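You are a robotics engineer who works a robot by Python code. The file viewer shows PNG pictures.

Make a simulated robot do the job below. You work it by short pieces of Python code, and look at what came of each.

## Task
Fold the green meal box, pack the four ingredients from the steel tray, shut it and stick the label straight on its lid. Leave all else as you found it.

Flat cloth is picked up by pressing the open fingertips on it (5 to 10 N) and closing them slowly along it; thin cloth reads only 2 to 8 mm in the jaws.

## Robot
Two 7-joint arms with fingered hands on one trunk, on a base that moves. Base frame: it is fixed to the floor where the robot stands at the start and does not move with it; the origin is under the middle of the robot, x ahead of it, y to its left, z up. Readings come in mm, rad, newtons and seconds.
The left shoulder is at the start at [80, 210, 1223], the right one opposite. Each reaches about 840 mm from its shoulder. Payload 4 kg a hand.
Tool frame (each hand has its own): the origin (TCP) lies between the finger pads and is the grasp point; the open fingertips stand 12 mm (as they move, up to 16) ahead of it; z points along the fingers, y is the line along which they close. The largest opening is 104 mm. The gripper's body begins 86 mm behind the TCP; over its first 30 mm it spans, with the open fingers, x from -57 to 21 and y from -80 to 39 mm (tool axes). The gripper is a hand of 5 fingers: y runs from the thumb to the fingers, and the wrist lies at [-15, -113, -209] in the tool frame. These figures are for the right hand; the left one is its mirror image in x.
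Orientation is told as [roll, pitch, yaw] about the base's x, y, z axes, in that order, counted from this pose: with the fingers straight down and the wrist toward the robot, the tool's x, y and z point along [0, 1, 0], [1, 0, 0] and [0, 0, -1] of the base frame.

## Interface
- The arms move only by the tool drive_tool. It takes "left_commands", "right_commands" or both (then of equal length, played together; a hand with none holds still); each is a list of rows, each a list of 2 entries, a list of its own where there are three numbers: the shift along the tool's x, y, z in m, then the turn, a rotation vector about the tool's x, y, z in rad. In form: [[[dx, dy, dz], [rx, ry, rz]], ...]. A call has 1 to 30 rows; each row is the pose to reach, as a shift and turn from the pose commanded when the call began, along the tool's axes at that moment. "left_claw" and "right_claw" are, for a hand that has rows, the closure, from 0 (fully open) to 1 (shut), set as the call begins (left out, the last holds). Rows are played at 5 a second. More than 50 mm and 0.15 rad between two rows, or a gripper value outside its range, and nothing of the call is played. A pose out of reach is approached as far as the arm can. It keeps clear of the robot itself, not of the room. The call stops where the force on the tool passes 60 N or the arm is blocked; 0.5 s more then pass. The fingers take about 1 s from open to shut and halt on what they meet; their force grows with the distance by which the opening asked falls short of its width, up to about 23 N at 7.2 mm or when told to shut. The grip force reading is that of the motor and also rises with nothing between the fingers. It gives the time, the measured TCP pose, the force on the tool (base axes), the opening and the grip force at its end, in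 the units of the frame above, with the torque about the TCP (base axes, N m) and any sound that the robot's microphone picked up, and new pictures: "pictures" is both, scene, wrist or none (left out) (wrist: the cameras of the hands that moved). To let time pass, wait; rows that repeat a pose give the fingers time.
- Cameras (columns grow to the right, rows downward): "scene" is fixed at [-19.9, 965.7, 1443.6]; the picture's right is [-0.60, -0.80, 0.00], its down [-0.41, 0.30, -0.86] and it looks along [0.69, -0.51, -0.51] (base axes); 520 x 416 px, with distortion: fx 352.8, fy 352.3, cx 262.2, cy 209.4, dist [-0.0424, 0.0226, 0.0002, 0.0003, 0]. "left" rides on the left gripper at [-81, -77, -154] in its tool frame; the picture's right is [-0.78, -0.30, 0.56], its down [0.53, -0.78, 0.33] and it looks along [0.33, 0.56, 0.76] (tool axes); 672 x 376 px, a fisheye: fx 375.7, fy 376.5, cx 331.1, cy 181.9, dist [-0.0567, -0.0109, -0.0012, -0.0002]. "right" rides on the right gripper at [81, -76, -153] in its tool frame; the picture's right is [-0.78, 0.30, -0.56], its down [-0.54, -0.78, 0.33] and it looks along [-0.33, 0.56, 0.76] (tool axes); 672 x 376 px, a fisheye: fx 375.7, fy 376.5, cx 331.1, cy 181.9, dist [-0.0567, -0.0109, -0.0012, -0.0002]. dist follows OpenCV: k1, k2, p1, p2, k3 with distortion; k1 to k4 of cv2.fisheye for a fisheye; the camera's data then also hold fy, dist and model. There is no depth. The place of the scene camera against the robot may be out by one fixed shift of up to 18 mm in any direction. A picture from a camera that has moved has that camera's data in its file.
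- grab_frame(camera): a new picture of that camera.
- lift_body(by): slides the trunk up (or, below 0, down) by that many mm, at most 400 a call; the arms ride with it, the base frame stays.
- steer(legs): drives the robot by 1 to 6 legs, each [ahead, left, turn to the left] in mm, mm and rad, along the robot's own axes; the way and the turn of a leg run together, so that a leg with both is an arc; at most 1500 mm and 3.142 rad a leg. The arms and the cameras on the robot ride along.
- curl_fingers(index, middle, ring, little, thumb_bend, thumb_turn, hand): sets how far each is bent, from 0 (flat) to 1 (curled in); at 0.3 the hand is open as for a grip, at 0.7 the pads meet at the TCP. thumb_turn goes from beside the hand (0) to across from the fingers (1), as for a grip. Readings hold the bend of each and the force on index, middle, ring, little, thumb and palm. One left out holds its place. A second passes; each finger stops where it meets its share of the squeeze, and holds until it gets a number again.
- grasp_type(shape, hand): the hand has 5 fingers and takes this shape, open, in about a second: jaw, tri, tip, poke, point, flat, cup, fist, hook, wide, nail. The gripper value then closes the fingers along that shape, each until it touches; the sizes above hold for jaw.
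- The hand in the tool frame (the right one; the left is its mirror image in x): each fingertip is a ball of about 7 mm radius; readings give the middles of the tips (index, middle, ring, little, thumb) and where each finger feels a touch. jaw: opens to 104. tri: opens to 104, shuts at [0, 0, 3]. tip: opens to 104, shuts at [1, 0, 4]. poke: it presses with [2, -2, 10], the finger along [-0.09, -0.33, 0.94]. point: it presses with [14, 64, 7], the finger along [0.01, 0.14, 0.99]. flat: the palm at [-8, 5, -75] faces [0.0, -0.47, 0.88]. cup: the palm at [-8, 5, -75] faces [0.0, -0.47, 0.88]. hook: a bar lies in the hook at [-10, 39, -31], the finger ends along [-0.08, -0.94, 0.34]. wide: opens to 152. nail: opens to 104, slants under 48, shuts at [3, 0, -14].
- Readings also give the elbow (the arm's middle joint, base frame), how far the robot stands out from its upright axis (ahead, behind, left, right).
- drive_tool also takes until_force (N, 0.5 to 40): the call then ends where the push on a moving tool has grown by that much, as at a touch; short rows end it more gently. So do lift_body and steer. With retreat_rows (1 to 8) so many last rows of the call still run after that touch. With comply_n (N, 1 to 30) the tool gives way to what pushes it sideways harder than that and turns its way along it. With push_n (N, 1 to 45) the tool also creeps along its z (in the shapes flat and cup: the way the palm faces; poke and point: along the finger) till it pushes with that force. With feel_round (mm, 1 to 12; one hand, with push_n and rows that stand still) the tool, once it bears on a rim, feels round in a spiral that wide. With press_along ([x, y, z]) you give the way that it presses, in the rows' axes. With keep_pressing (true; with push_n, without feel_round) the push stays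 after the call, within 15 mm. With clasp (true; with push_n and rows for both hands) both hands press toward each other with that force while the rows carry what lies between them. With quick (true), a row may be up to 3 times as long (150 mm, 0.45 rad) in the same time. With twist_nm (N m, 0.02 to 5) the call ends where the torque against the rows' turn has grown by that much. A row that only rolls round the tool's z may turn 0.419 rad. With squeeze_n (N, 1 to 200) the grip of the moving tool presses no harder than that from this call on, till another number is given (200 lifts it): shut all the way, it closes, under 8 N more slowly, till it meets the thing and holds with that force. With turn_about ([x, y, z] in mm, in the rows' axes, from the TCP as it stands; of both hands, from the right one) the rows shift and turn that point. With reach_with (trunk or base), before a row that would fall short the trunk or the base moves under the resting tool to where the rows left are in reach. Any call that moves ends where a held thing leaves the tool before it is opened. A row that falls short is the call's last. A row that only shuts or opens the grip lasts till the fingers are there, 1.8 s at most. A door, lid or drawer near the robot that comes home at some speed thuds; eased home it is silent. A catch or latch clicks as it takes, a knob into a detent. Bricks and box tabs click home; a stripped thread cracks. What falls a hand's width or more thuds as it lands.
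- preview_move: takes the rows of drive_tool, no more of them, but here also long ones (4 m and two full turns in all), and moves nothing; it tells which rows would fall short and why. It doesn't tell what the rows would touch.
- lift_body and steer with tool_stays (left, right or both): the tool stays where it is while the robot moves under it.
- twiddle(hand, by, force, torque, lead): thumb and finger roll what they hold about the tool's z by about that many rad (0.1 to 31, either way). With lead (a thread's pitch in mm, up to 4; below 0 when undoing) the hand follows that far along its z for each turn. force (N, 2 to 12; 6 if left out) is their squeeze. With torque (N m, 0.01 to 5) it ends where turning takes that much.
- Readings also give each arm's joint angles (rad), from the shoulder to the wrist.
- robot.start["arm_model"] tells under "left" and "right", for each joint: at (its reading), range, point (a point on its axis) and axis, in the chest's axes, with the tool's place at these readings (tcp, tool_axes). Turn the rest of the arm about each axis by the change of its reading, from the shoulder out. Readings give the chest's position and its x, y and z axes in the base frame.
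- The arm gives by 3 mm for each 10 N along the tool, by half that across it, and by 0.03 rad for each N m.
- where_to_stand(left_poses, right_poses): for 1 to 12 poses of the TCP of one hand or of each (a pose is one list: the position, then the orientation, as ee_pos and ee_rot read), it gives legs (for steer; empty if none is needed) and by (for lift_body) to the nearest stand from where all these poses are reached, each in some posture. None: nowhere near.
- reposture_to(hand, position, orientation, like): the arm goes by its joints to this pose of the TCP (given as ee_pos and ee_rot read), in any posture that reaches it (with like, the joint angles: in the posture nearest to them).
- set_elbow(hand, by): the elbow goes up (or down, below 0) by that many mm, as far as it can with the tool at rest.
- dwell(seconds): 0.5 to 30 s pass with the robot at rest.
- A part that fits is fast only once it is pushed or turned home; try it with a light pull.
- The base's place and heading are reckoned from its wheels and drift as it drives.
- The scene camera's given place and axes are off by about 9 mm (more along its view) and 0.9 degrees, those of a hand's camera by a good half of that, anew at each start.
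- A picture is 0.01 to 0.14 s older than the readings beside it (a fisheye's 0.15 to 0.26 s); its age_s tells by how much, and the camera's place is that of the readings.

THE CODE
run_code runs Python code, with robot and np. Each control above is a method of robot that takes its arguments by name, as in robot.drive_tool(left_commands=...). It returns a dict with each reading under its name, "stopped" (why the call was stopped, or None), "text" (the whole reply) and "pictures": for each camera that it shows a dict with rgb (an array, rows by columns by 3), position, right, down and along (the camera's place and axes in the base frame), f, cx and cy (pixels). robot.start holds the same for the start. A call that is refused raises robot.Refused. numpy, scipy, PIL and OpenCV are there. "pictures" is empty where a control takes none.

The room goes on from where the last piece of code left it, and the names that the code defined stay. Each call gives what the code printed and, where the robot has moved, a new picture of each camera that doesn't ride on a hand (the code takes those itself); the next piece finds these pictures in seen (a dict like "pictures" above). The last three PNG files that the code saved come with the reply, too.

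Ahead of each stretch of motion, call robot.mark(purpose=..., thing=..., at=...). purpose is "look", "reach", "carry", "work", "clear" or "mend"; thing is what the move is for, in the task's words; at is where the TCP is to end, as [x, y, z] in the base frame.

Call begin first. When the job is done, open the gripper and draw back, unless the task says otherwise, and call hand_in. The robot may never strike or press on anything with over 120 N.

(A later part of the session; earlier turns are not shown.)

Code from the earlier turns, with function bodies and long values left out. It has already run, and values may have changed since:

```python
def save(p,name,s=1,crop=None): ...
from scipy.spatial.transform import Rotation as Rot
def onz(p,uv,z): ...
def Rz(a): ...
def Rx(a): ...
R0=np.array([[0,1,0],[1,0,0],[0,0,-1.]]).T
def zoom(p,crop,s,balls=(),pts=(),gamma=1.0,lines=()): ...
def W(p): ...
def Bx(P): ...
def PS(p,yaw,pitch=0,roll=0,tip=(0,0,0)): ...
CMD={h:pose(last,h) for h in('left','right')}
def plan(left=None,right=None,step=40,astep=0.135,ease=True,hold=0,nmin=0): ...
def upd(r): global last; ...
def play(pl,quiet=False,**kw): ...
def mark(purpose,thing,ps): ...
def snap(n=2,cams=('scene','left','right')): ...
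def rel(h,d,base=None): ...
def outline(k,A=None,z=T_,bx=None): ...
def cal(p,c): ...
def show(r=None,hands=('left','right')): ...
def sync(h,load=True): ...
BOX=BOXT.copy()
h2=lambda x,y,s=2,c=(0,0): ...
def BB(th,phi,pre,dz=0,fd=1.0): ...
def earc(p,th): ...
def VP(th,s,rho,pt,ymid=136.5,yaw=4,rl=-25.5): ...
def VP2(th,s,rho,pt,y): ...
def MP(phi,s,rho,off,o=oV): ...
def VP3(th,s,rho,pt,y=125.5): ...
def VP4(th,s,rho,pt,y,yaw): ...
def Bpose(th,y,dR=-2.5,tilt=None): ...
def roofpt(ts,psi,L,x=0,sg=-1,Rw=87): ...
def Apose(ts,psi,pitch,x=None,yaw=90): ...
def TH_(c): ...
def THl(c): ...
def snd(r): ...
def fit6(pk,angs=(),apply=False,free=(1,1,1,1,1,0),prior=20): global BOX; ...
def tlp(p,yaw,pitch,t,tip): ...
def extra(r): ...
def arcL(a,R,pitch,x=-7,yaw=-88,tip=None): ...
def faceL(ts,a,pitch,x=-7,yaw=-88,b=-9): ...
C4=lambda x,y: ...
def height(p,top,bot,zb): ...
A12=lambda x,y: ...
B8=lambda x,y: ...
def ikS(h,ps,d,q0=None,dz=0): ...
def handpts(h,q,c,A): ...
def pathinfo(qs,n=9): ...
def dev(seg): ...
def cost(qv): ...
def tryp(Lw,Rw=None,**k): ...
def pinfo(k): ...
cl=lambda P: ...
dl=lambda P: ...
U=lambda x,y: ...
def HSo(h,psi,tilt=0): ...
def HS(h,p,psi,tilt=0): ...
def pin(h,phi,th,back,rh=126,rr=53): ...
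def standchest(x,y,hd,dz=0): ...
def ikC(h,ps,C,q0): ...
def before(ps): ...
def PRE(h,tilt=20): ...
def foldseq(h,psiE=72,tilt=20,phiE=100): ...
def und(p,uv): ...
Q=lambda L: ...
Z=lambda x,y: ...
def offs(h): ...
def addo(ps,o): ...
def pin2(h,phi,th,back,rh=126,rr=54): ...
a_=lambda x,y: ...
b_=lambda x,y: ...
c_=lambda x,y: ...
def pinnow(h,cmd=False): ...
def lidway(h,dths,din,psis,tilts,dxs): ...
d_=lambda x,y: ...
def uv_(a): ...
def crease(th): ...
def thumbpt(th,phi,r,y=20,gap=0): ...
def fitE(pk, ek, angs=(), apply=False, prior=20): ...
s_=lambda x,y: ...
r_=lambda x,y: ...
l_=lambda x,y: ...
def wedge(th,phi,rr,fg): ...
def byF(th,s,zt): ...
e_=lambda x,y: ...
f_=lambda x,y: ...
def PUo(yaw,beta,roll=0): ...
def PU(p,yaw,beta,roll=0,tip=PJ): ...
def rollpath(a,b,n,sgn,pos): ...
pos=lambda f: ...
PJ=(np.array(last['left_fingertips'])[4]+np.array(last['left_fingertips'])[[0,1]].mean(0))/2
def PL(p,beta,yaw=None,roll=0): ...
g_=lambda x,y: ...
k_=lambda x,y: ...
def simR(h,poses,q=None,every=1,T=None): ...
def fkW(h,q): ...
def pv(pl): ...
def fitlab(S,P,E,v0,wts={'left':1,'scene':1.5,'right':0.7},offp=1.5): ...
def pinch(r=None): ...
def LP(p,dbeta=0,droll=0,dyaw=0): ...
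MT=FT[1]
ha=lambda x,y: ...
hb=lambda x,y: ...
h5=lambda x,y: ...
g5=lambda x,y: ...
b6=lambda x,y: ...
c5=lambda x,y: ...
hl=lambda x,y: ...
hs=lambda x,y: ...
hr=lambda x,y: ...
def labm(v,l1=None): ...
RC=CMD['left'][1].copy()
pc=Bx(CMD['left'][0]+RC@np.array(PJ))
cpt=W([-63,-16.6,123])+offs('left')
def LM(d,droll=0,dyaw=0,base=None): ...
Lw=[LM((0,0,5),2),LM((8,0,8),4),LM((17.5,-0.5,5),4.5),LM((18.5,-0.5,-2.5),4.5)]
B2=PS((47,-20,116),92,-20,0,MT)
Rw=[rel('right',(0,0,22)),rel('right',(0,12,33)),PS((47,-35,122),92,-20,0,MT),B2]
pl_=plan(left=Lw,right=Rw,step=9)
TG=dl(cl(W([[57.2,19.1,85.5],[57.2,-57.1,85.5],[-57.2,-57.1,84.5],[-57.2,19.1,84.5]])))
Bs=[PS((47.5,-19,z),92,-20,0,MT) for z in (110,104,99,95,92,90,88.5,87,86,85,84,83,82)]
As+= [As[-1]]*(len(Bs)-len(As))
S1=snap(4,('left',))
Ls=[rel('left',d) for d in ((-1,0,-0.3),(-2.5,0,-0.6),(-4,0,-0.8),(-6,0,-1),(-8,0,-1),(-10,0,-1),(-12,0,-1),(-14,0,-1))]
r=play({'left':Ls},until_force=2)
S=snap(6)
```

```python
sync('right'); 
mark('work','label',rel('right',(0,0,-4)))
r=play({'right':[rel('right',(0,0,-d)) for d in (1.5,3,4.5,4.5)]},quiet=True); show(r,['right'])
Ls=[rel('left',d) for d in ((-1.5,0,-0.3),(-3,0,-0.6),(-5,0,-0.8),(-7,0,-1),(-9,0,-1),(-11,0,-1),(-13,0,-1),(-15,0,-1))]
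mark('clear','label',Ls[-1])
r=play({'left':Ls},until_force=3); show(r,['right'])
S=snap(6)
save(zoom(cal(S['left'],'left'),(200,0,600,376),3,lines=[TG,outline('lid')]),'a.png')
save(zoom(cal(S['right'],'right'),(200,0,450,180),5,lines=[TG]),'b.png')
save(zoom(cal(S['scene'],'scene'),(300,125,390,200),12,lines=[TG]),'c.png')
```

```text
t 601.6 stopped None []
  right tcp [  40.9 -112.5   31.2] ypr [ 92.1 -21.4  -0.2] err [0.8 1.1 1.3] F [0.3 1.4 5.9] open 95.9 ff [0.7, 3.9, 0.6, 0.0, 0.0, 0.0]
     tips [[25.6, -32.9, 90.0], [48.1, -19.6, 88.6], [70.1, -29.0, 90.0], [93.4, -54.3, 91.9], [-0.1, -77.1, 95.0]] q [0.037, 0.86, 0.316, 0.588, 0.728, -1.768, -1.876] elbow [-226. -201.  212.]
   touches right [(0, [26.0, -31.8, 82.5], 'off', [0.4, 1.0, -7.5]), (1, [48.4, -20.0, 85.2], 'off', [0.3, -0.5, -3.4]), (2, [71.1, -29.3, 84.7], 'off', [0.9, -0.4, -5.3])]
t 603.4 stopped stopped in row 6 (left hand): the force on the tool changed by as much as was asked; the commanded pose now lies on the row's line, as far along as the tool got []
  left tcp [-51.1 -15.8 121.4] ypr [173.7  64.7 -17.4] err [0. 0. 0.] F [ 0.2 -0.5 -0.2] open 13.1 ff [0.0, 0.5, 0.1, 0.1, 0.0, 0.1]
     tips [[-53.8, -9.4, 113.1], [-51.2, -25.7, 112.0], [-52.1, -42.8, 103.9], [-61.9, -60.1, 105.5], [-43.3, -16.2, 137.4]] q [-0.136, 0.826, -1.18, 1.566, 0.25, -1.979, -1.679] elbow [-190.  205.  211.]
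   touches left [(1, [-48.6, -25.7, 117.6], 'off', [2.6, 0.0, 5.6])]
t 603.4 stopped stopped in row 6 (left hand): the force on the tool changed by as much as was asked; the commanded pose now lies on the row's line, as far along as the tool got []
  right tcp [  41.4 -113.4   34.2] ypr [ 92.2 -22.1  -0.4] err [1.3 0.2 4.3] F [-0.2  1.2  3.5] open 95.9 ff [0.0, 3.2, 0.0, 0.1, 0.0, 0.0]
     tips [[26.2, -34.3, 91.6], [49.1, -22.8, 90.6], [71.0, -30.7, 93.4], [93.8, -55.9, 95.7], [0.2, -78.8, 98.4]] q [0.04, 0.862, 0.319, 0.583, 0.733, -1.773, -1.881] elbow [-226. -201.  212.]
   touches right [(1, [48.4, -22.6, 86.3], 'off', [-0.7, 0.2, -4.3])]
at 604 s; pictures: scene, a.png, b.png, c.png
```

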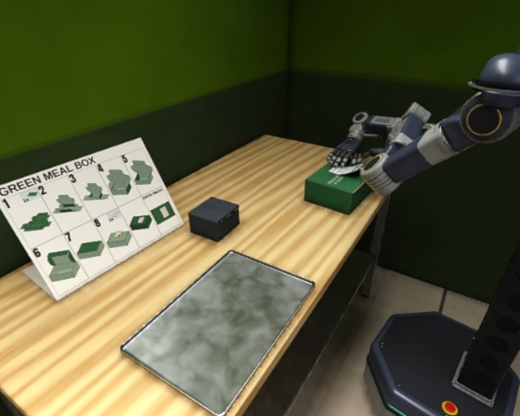

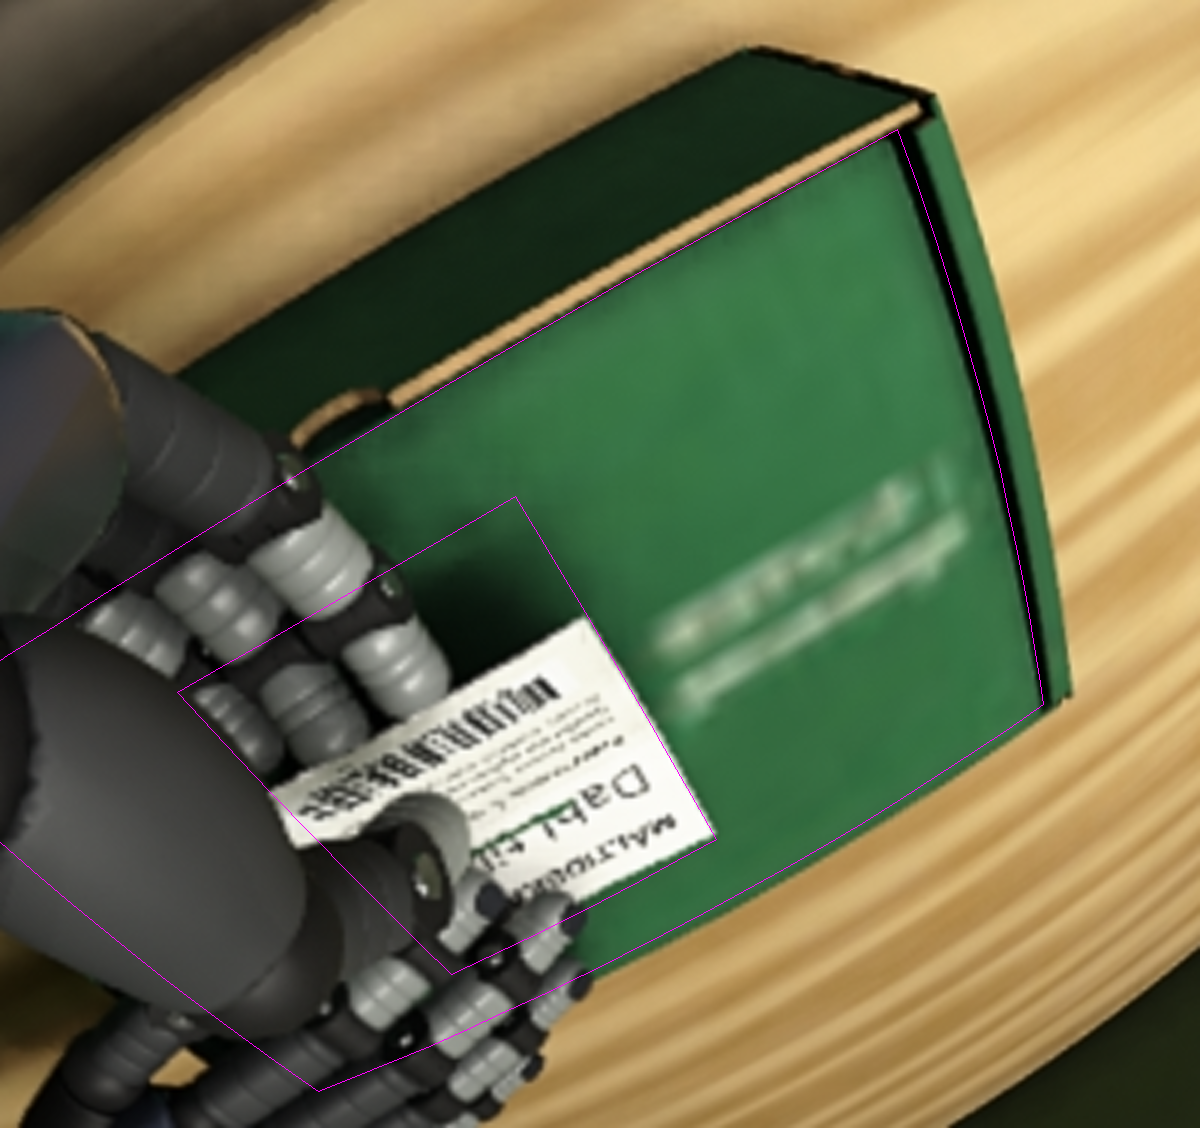

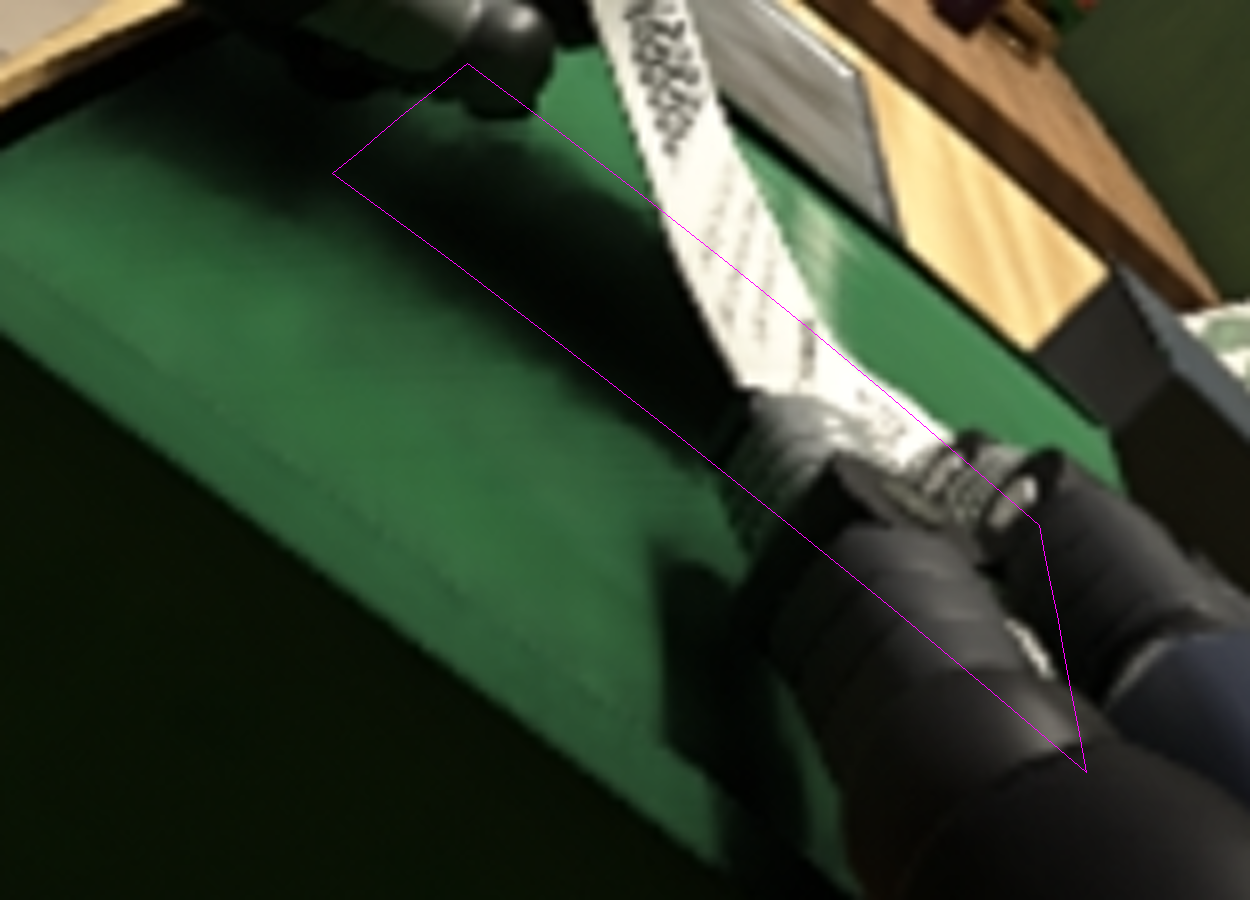

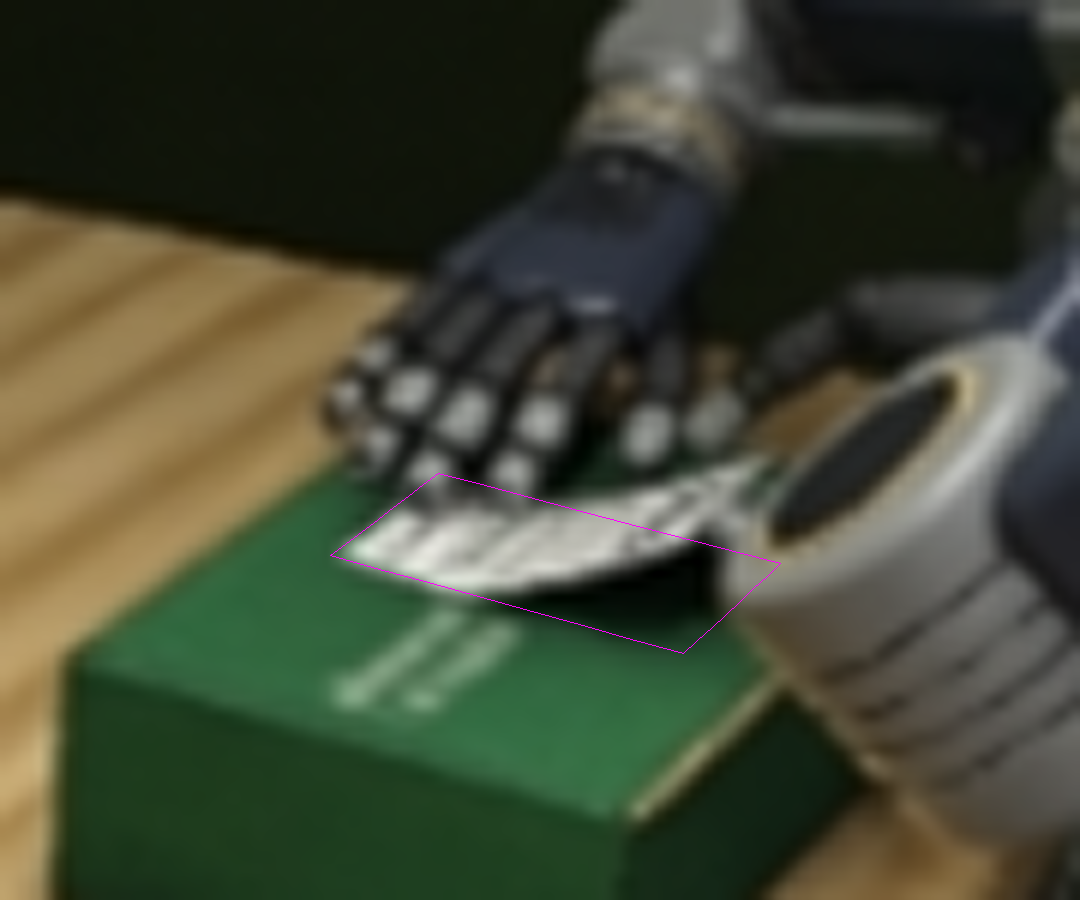

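```python
Cl=cal(S['left'],'left')
print('fl',Bx(onz(Cl,h2(716,836,3,(200,0)),BOX[2]+84.5)).round(1),'back',Bx(onz(Cl,h2(1040,713,3,(200,0)),BOX[2]+85.5)).round(1),'nl',[Bx(onz(Cl,h2(587,615,3,(200,0)),BOX[2]+z)).round(1).tolist() for z in (116,119)])
sync('right')
Rs=[rel('right',(0,0,-d)) for d in (2,4,5.5)]
Ls=[rel('left',(-d,0,-min(d*0.15,1))) for d in (0,0,1,2.5,4,5.5,7,8.5,10,11)]
Rs+=[Rs[-1]]*(len(Ls)-3)
mark('clear','label',Ls[-1])
r=play({'left':Ls,'right':Rs})
S=snap(6)
save(zoom(cal(S['left'],'left'),(200,0,600,376),3,lines=[TG,outline('lid')]),'a.png')
save(zoom(cal(S['right'],'right'),(200,0,450,180),5,lines=[TG]),'b.png')
save(zoom(cal(S['scene'],'scene'),(300,125,390,200),12,lines=[TG]),'c.png')
```

```text
fl [57.5 19.5 84.5] back [ 86.4 114.8  85.5] nl [[-49.6, 20.5, 116.0], [-52.0, 20.6, 119.0]]
t 606.1 stopped None []
  left tcp [-62.8 -16.2 120.4] ypr [173.8  64.7 -17.4] err [-0.7 -0.4  0. ] F [0.3 0.6 0. ] open 22.1 ff [0.1, 0.1, 0.0, 0.0, 0.0, 0.0]
     tips [[-65.6, -9.9, 112.1], [-62.9, -26.1, 111.0], [-63.7, -43.2, 102.9], [-73.5, -60.5, 104.5], [-48.9, -19.3, 142.5]] q [-0.145, 0.81, -1.189, 1.588, 0.241, -1.998, -1.656] elbow [-196.  206.  208.]
  right tcp [  41.2 -113.4   28.4] ypr [ 92.5 -22.5  -0.5] err [-0.2  0.1  0.6] F [0.2 1.4 3.6] open 0.1 ff [0.3, 3.5, 0.0, 0.0, 0.1, 0.0]
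     tips [[25.8, -33.9, 89.0], [47.6, -22.5, 88.6], [70.0, -30.5, 90.2], [93.3, -56.0, 90.3], [-0.2, -79.3, 92.7]] q [0.045, 0.869, 0.319, 0.553, 0.735, -1.761, -1.901] elbow [-228. -203.  215.]
   touches right [(0, [25.6, -33.2, 82.9], 'off', [-0.3, 0.8, -6.1]), (1, [48.1, -22.7, 84.2], 'off', [0.5, -0.1, -4.4])]
at 606 s; pictures: scene, a.png, b.png, c.png
```

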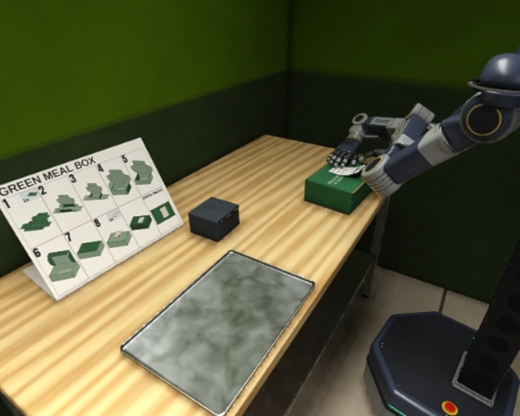

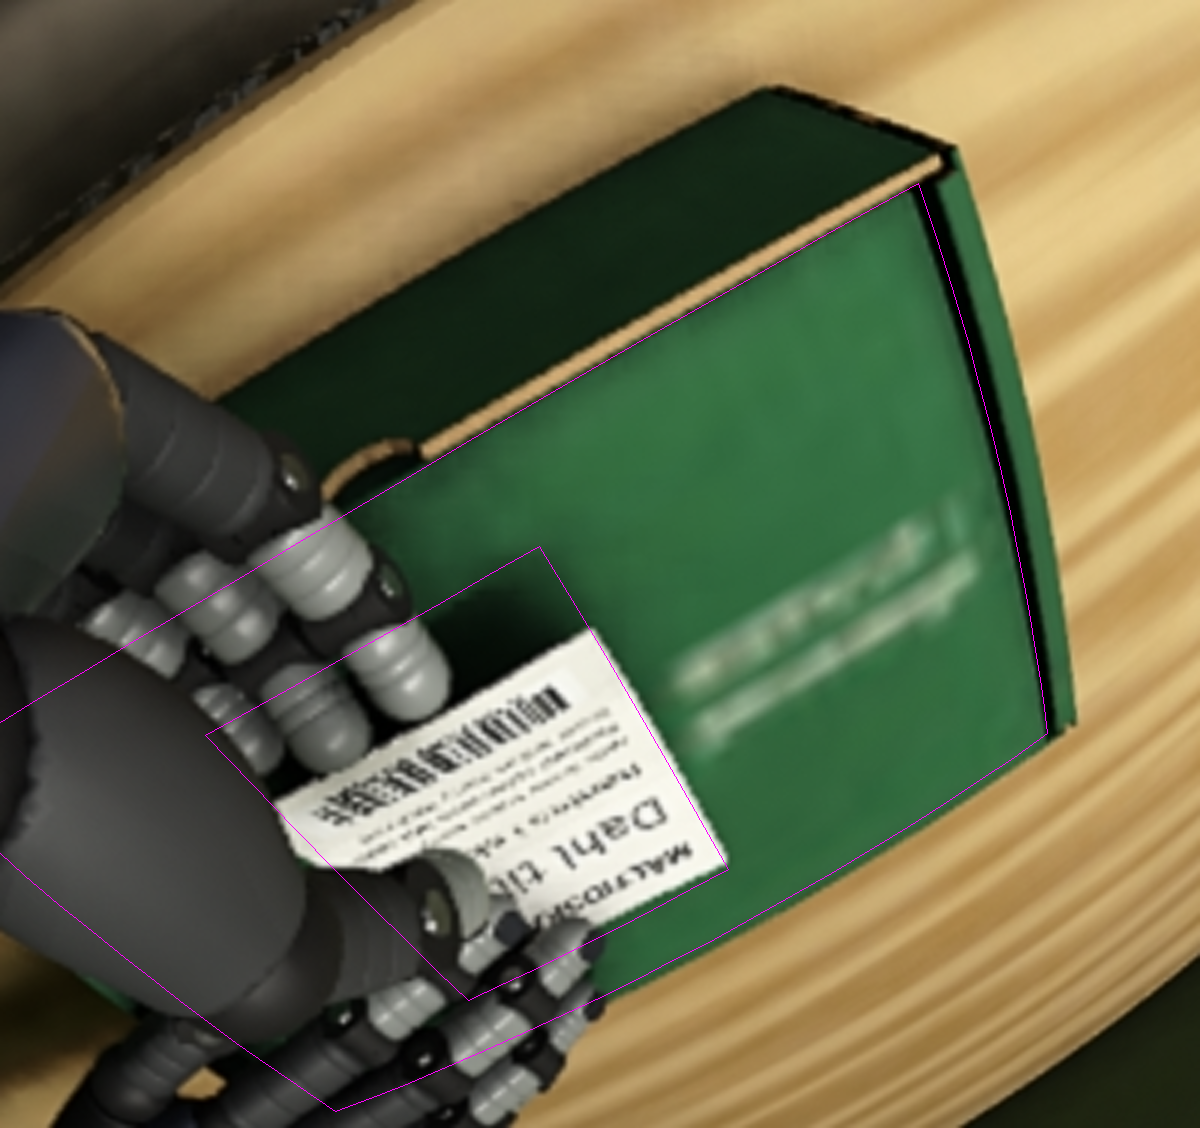

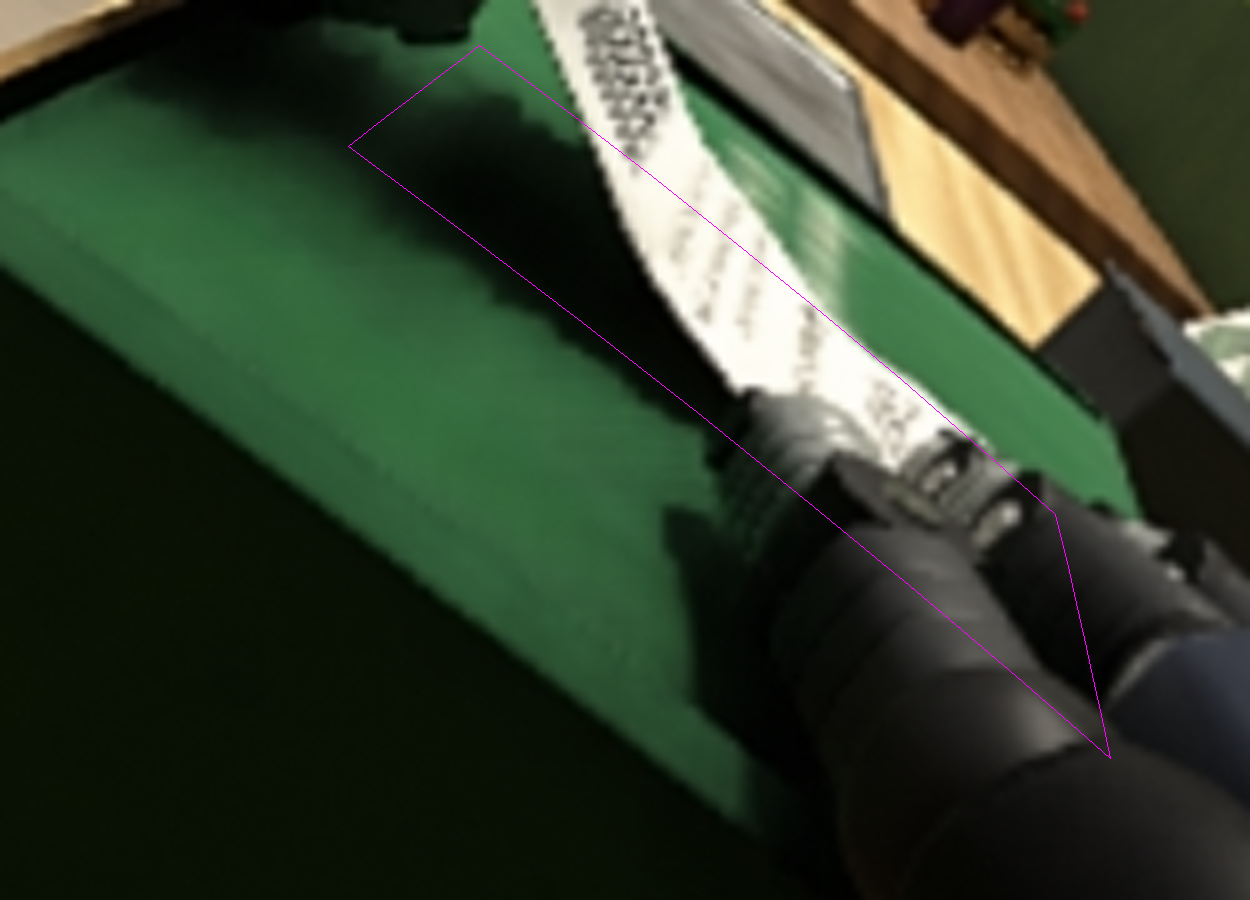

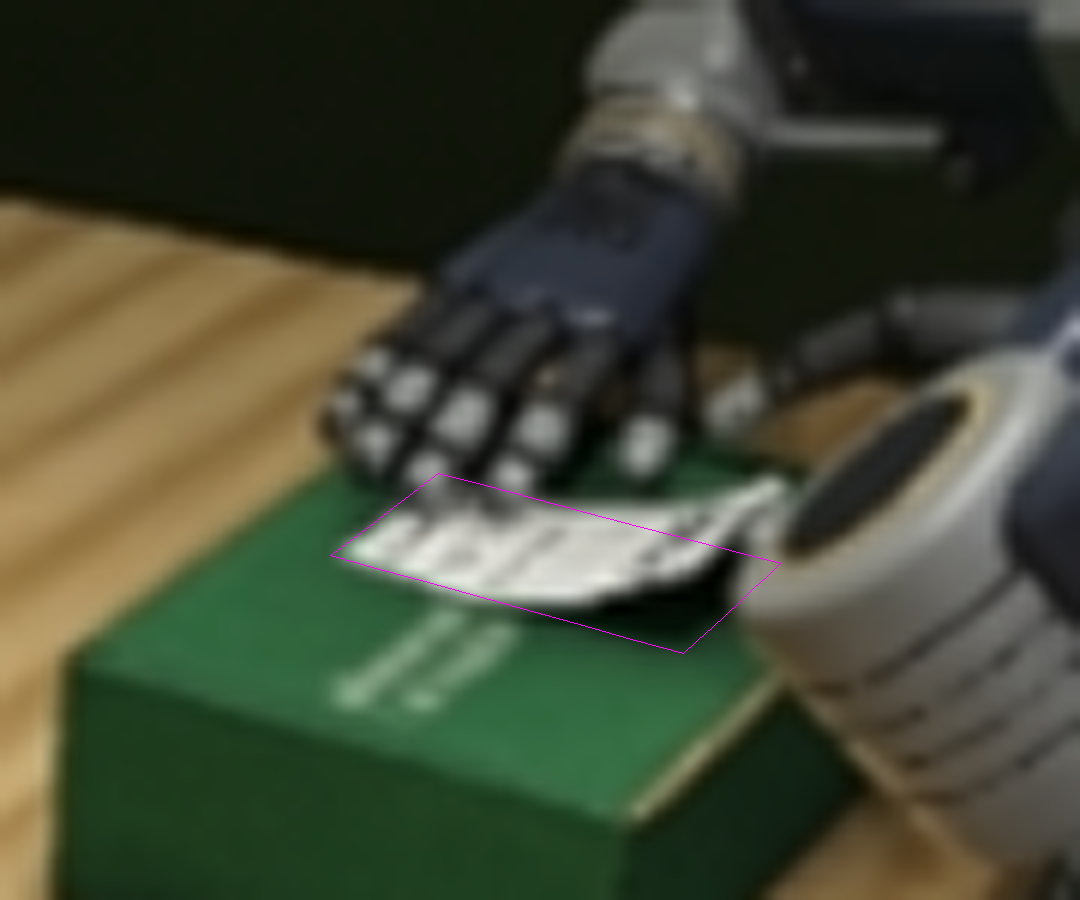

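```python
RC=CMD['left'][1].copy(); pc=Bx(CMD['left'][0]+RC@np.array(PJ)); print(pc)
Lw=[LP(pc+[-8,0,1],-1),LP(pc+[-20,0,5],-4),LP(pc+[-32,10,22],-8,-2),PL((-90,110,185),10,8)]
p1=plan(left=Lw[:2],step=5); print(pv(p1)); 
print(pv(plan(left=Lw,step=25)))
mark('clear','label',Lw[1])
r=play(p1); show(r,['right'])
S=snap(6)
save(zoom(cal(S['left'],'left'),(200,0,600,376),3,lines=[TG,outline('lid')]),'a.png')
save(zoom(cal(S['right'],'right'),(200,0,450,180),5,lines=[TG]),'b.png')
save(zoom(cal(S['scene'],'scene'),(300,125,390,200),12,lines=[TG]),'c.png')
```

```text
[-58.69 -15.79 119.42]
every row is in reach
every row is in reach
t 607.7 stopped None []
  left tcp [-83.  -15.2 126.1] ypr [172.   68.6 -19.4] err [-0.8  0.6  0.9] F [-0.9 -0.5  0.2] open 22.1 ff [0.0, 0.0, 0.0, 0.1, 0.0, 0.0]
     tips [[-85.2, -8.8, 117.6], [-82.4, -25.1, 116.7], [-82.7, -42.1, 108.4], [-92.5, -59.5, 109.2], [-70.6, -18.4, 149.0]] q [-0.117, 0.888, -1.374, 1.658, 0.325, -2.016, -1.477] elbow [-176.  207.  224.]
t 607.7 stopped None []
  right tcp [  41.7 -114.    31.6] ypr [ 92.5 -22.9  -0.6] err [ 0.2 -0.6  3.8] F [-0.5 -0.2  7.2] open 96.1 ff [0.7, 4.8, 0.9, 0.0, 0.0, 0.0]
     tips [[26.4, -35.9, 92.3], [49.4, -23.3, 90.4], [71.0, -32.2, 91.7], [93.6, -57.1, 94.0], [0.2, -80.4, 96.1]] q [0.047, 0.871, 0.321, 0.55, 0.737, -1.763, -1.902] elbow [-228. -203.  215.]
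   touches right [(0, [26.5, -35.3, 86.2], 'off', [0.1, 0.6, -6.1]), (1, [49.0, -23.5, 85.3], 'off', [-0.4, -0.1, -5.2]), (2, [71.0, -32.5, 86.7], 'off', [0.1, -0.3, -5.0])]
at 608 s; pictures: scene, a.png, b.png, c.png
```

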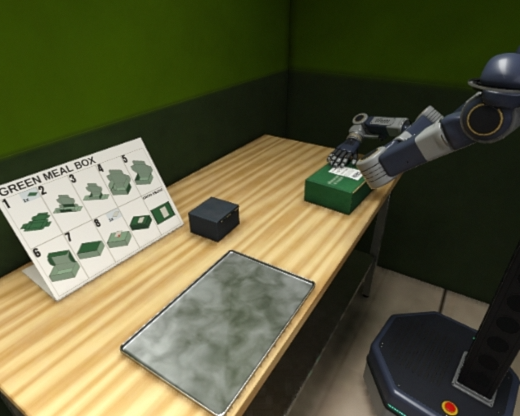

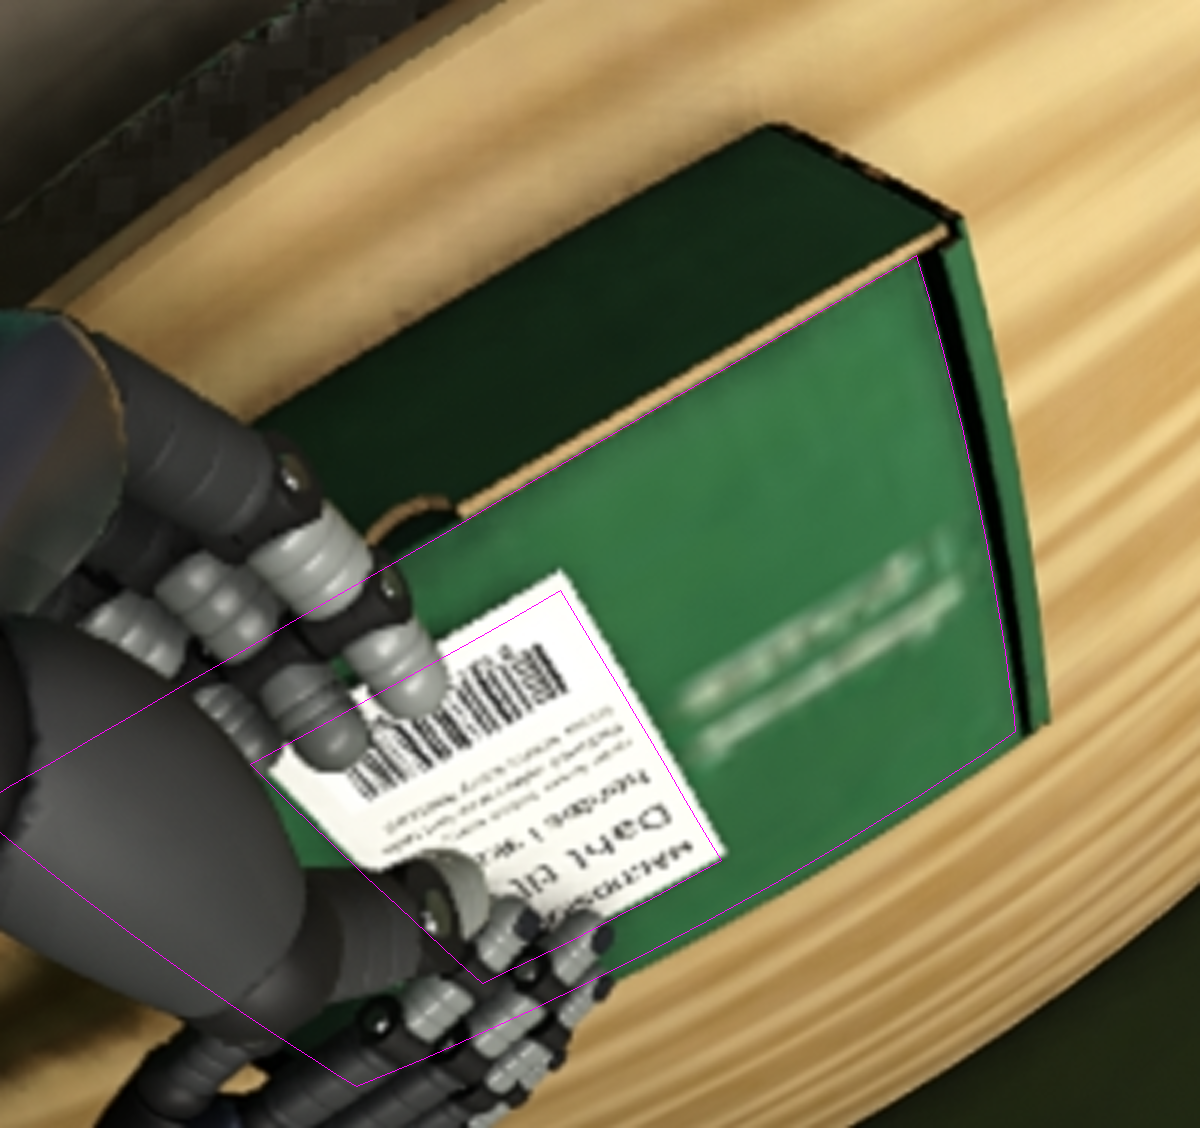

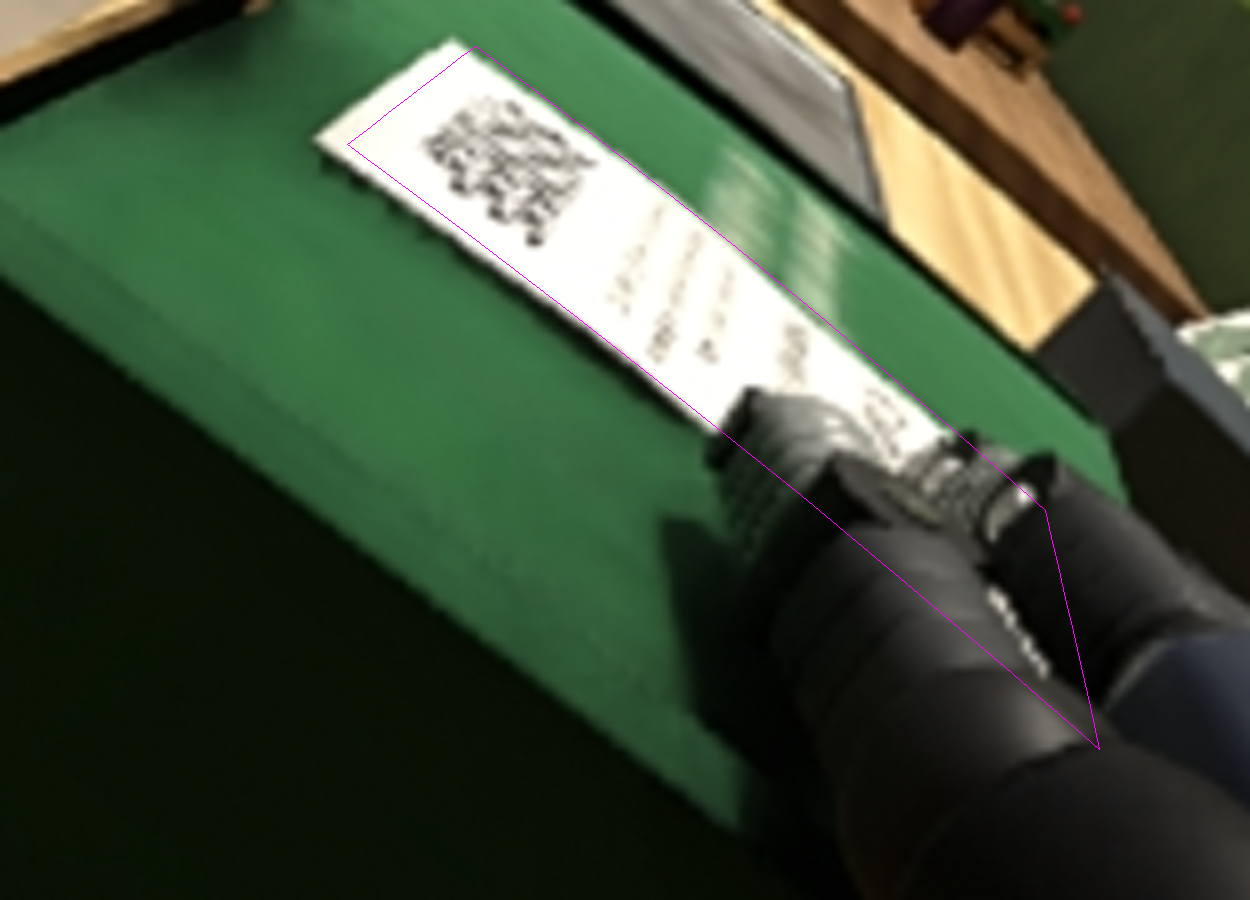

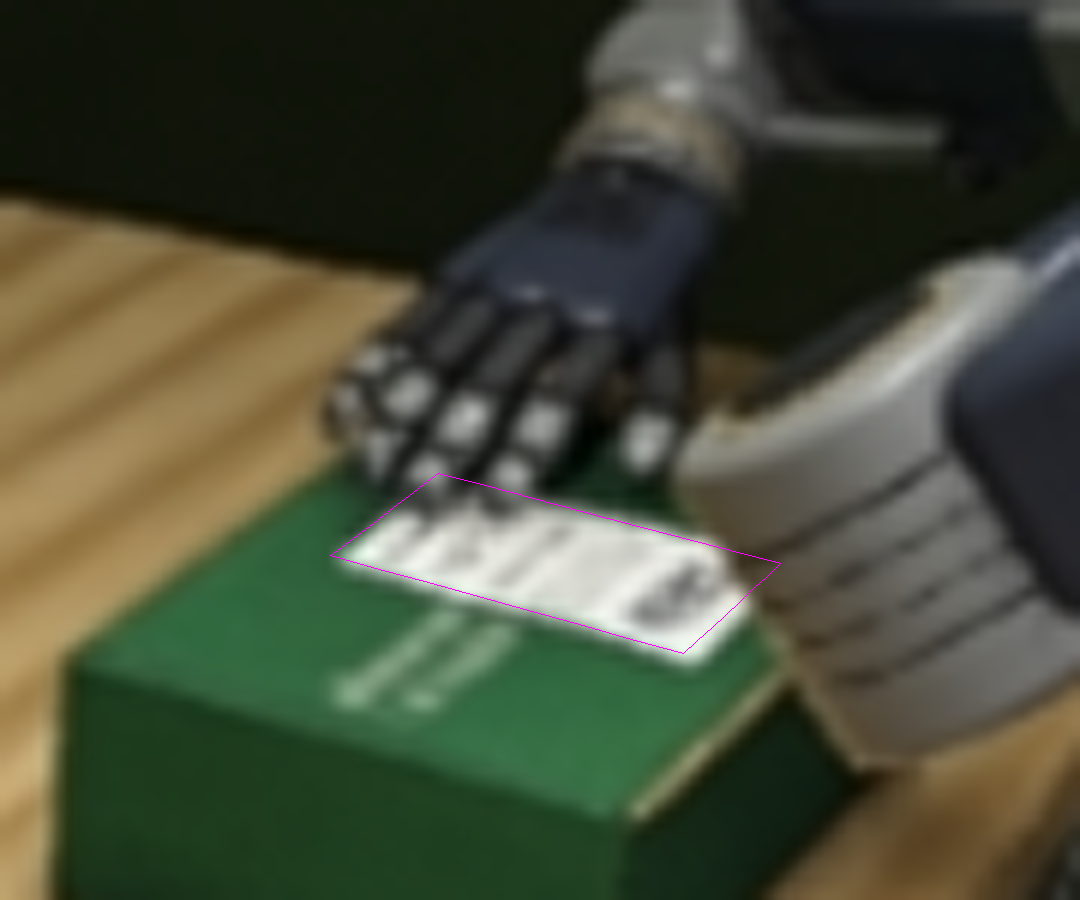

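```python
e=Rot.from_matrix(Rz(-BOX[3])@CMD['right'][1]@R0.T).as_euler('ZYX',degrees=True); mc=Bx(CMD['right'][0]+CMD['right'][1]@MT); print(e,mc)
RA_=PS(mc+[0,0,-6],e[0],-19,0,MT)
Lw=[LP(pc+[-30,8,28],-8,-2),PL((-85,95,195),10,8)]
pl_=plan(left=Lw,right=[RA_],step=30); n=len(pl_['left'])
pl_['right']=plan(right=[RA_],step=2,nmin=4)['right'][:n]; pl_['right']+=[RA_]*(n-len(pl_['right']))
print(n,pv(pl_))
mark('work','label',RA_)
r=play(pl_)
S=snap(6)
save(zoom(cal(S['left'],'left'),(0,0,672,376),2,lines=[TG,outline('lid')]),'a.png')
save(zoom(cal(S['right'],'right'),(200,0,450,180),5,lines=[TG]),'b.png')
save(zoom(cal(S['scene'],'scene'),(300,125,390,200),12,lines=[TG]),'c.png')
```

```text
[ 92.21 -21.74  -0.38] [ 48.21 -21.93  84.78]
6 every row is in reach
t 610.1 stopped None []
  left tcp [-88.1  93.7 195.8] ypr [-172.4   80.    -0.5] err [ 0.4 -1.5  0.8] F [0.5 0.2 0.1] open 21.8 ff [0.0, 0.0, 0.0, 0.0, 0.0, 0.1]
     tips [[-88.2, 99.4, 186.6], [-86.3, 83.0, 187.5], [-85.9, 65.3, 180.8], [-96.7, 48.5, 181.2], [-80.5, 92.2, 220.9]] q [0.262, 1.44, -1.869, 2.192, 0.675, -1.852, -0.984] elbow [-118.  308.  386.]
  right tcp [  41.8 -114.5   33.5] ypr [ 92.7 -21.2  -0.8] err [0.4 1.6 7.2] F [-0.4  0.2 12.1] open 0.0 ff [2.7, 6.9, 3.0, 0.0, 0.0, 0.0]
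     tips [[26.0, -34.0, 90.8], [47.8, -22.1, 90.6], [70.7, -30.9, 91.4], [93.4, -55.7, 94.4], [-0.0, -79.1, 96.8]] q [0.044, 0.873, 0.309, 0.567, 0.723, -1.763, -1.89] elbow [-223. -207.  212.]
   touches right [(0, [25.5, -35.5, 85.7], 'off', [-0.5, -1.6, -5.1]), (1, [48.2, -22.0, 87.1], 'off', [0.4, 0.1, -3.5]), (2, [70.5, -30.5, 86.9], 'off', [-0.2, 0.3, -4.5])]
at 610 s; pictures: scene, a.png, b.png, c.png
```

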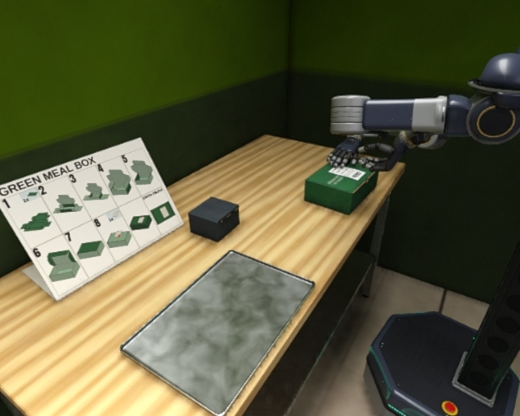

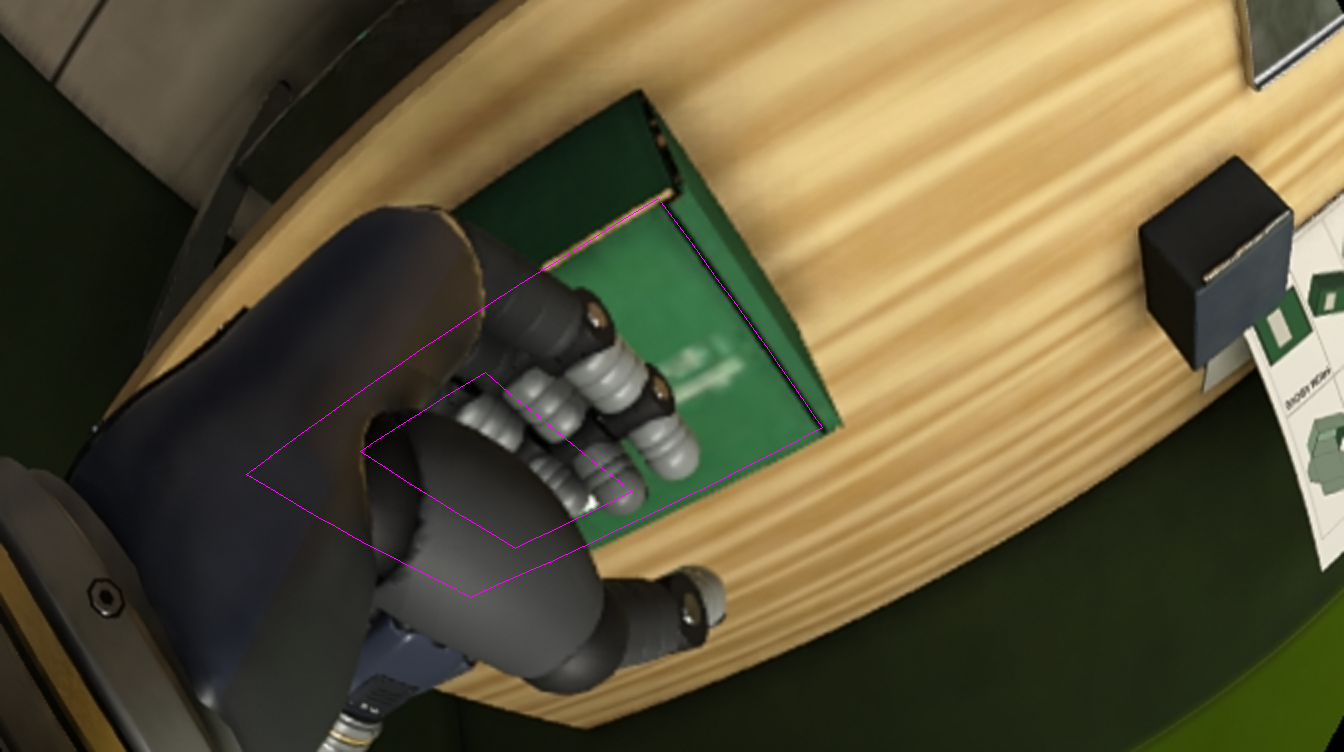

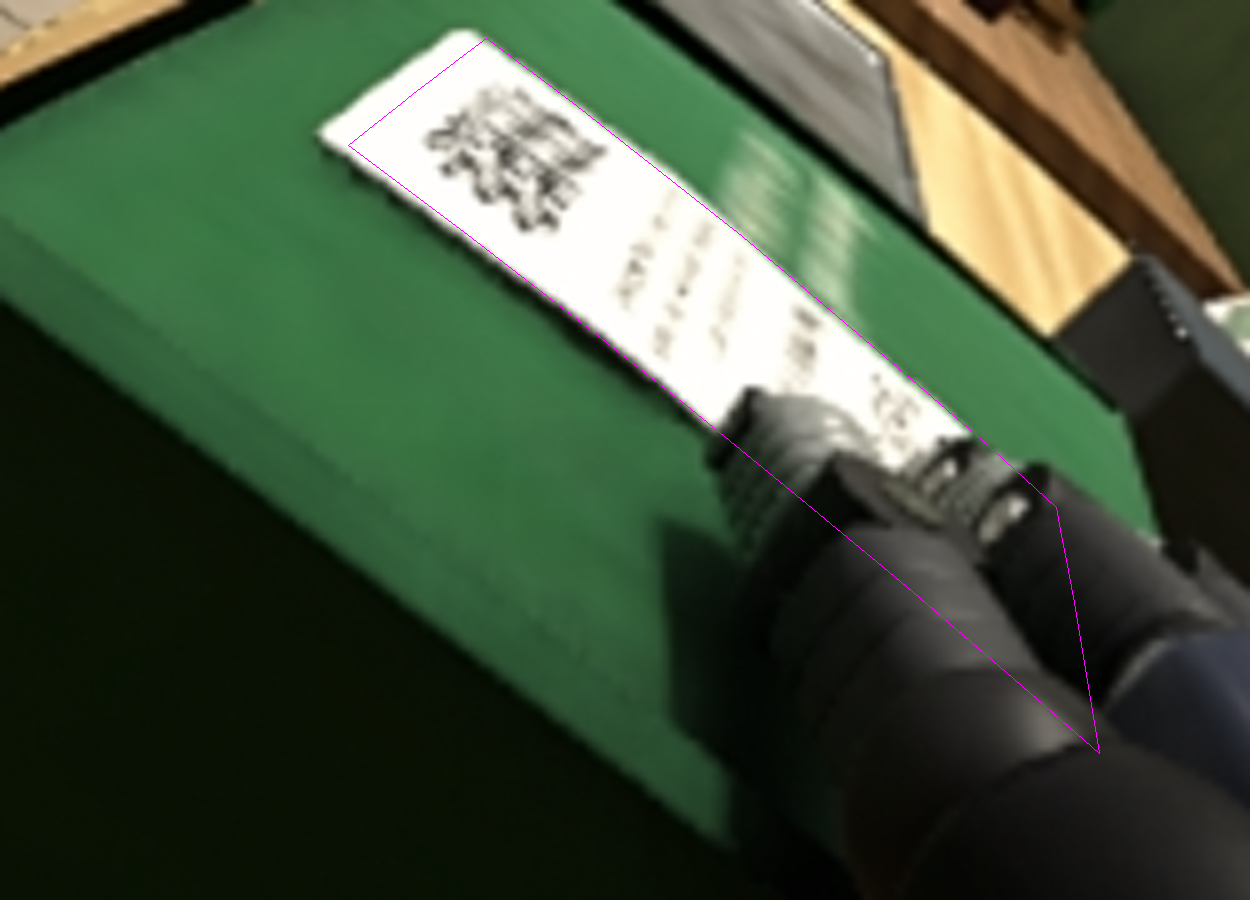

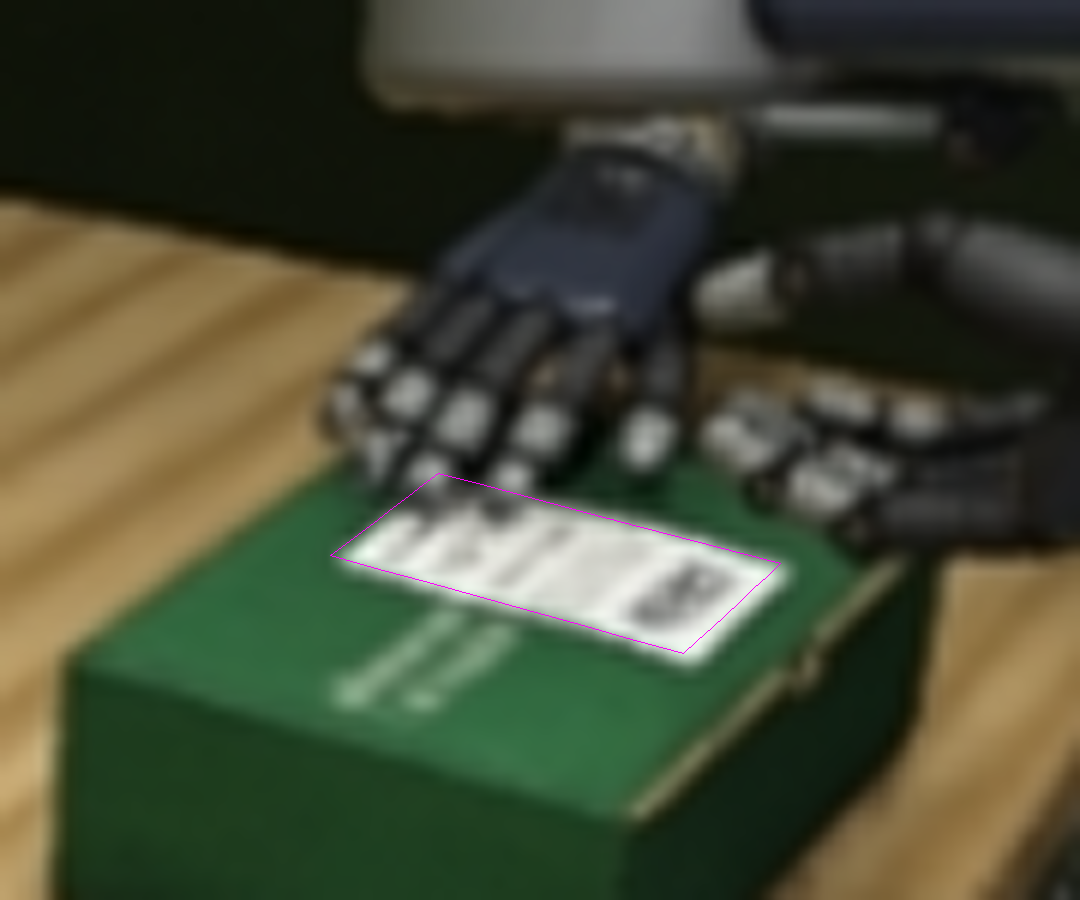

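```python
def RP(x,y,z): return PS((x,y,z),92.2,-19,0,MT)
def dab(x0,y0,x1,y1,zp=78):
    ws=[RP(x0,y0,88),RP(x0,y0,97),RP(x0+(x1-x0)*0.25,y0+(y1-y0)*0.25,102),RP(x0+(x1-x0)*0.75,y0+(y1-y0)*0.75,102),RP(x1,y1,97),RP(x1,y1,91),RP(x1,y1,86),RP(x1,y1,81.5),RP(x1,y1,zp)]
    return {'right':ws+[ws[-1]]*3}
pl_=dab(48.2,-22,8,-14); print(pv(pl_))
mark('work','label',pl_['right'][-1])
r=play(pl_)
Sa=snap(6,('right',))
save(zoom(cal(Sa['right'],'right'),(200,0,520,200),4,lines=[TG]),'a.png')
print([l for l in r['text'].split('\n') if 'sound' in l])
```

```text
every row is in reach
t 613.0 stopped None []
  right tcp [   0.5 -107.2   29.9] ypr [ 92.6 -20.7  -0.6] err [-0.7  0.9  4.4] F [ 0.  -1.3 10.2] open 0.0 ff [2.6, 4.8, 3.0, 0.0, 0.0, 0.0]
     tips [[-15.6, -26.4, 88.5], [6.3, -13.4, 89.0], [29.4, -22.3, 89.5], [52.9, -46.2, 91.4], [-41.2, -71.3, 93.1]] q [-0.012, 0.695, 0.326, 0.866, 0.763, -1.847, -1.81] elbow [-260. -186.  180.]
     mean F [-0.37 -1.72  9.46]
   touches right [(0, [-15.8, -26.3, 83.5], 'off', [-0.3, 0.2, -5.0]), (1, [6.7, -14.7, 83.3], 'off', [0.4, -1.2, -5.7]), (2, [29.6, -23.1, 83.7], 'off', [0.2, -0.8, -5.8])]
[]
at 613 s; pictures: scene, a.png
```

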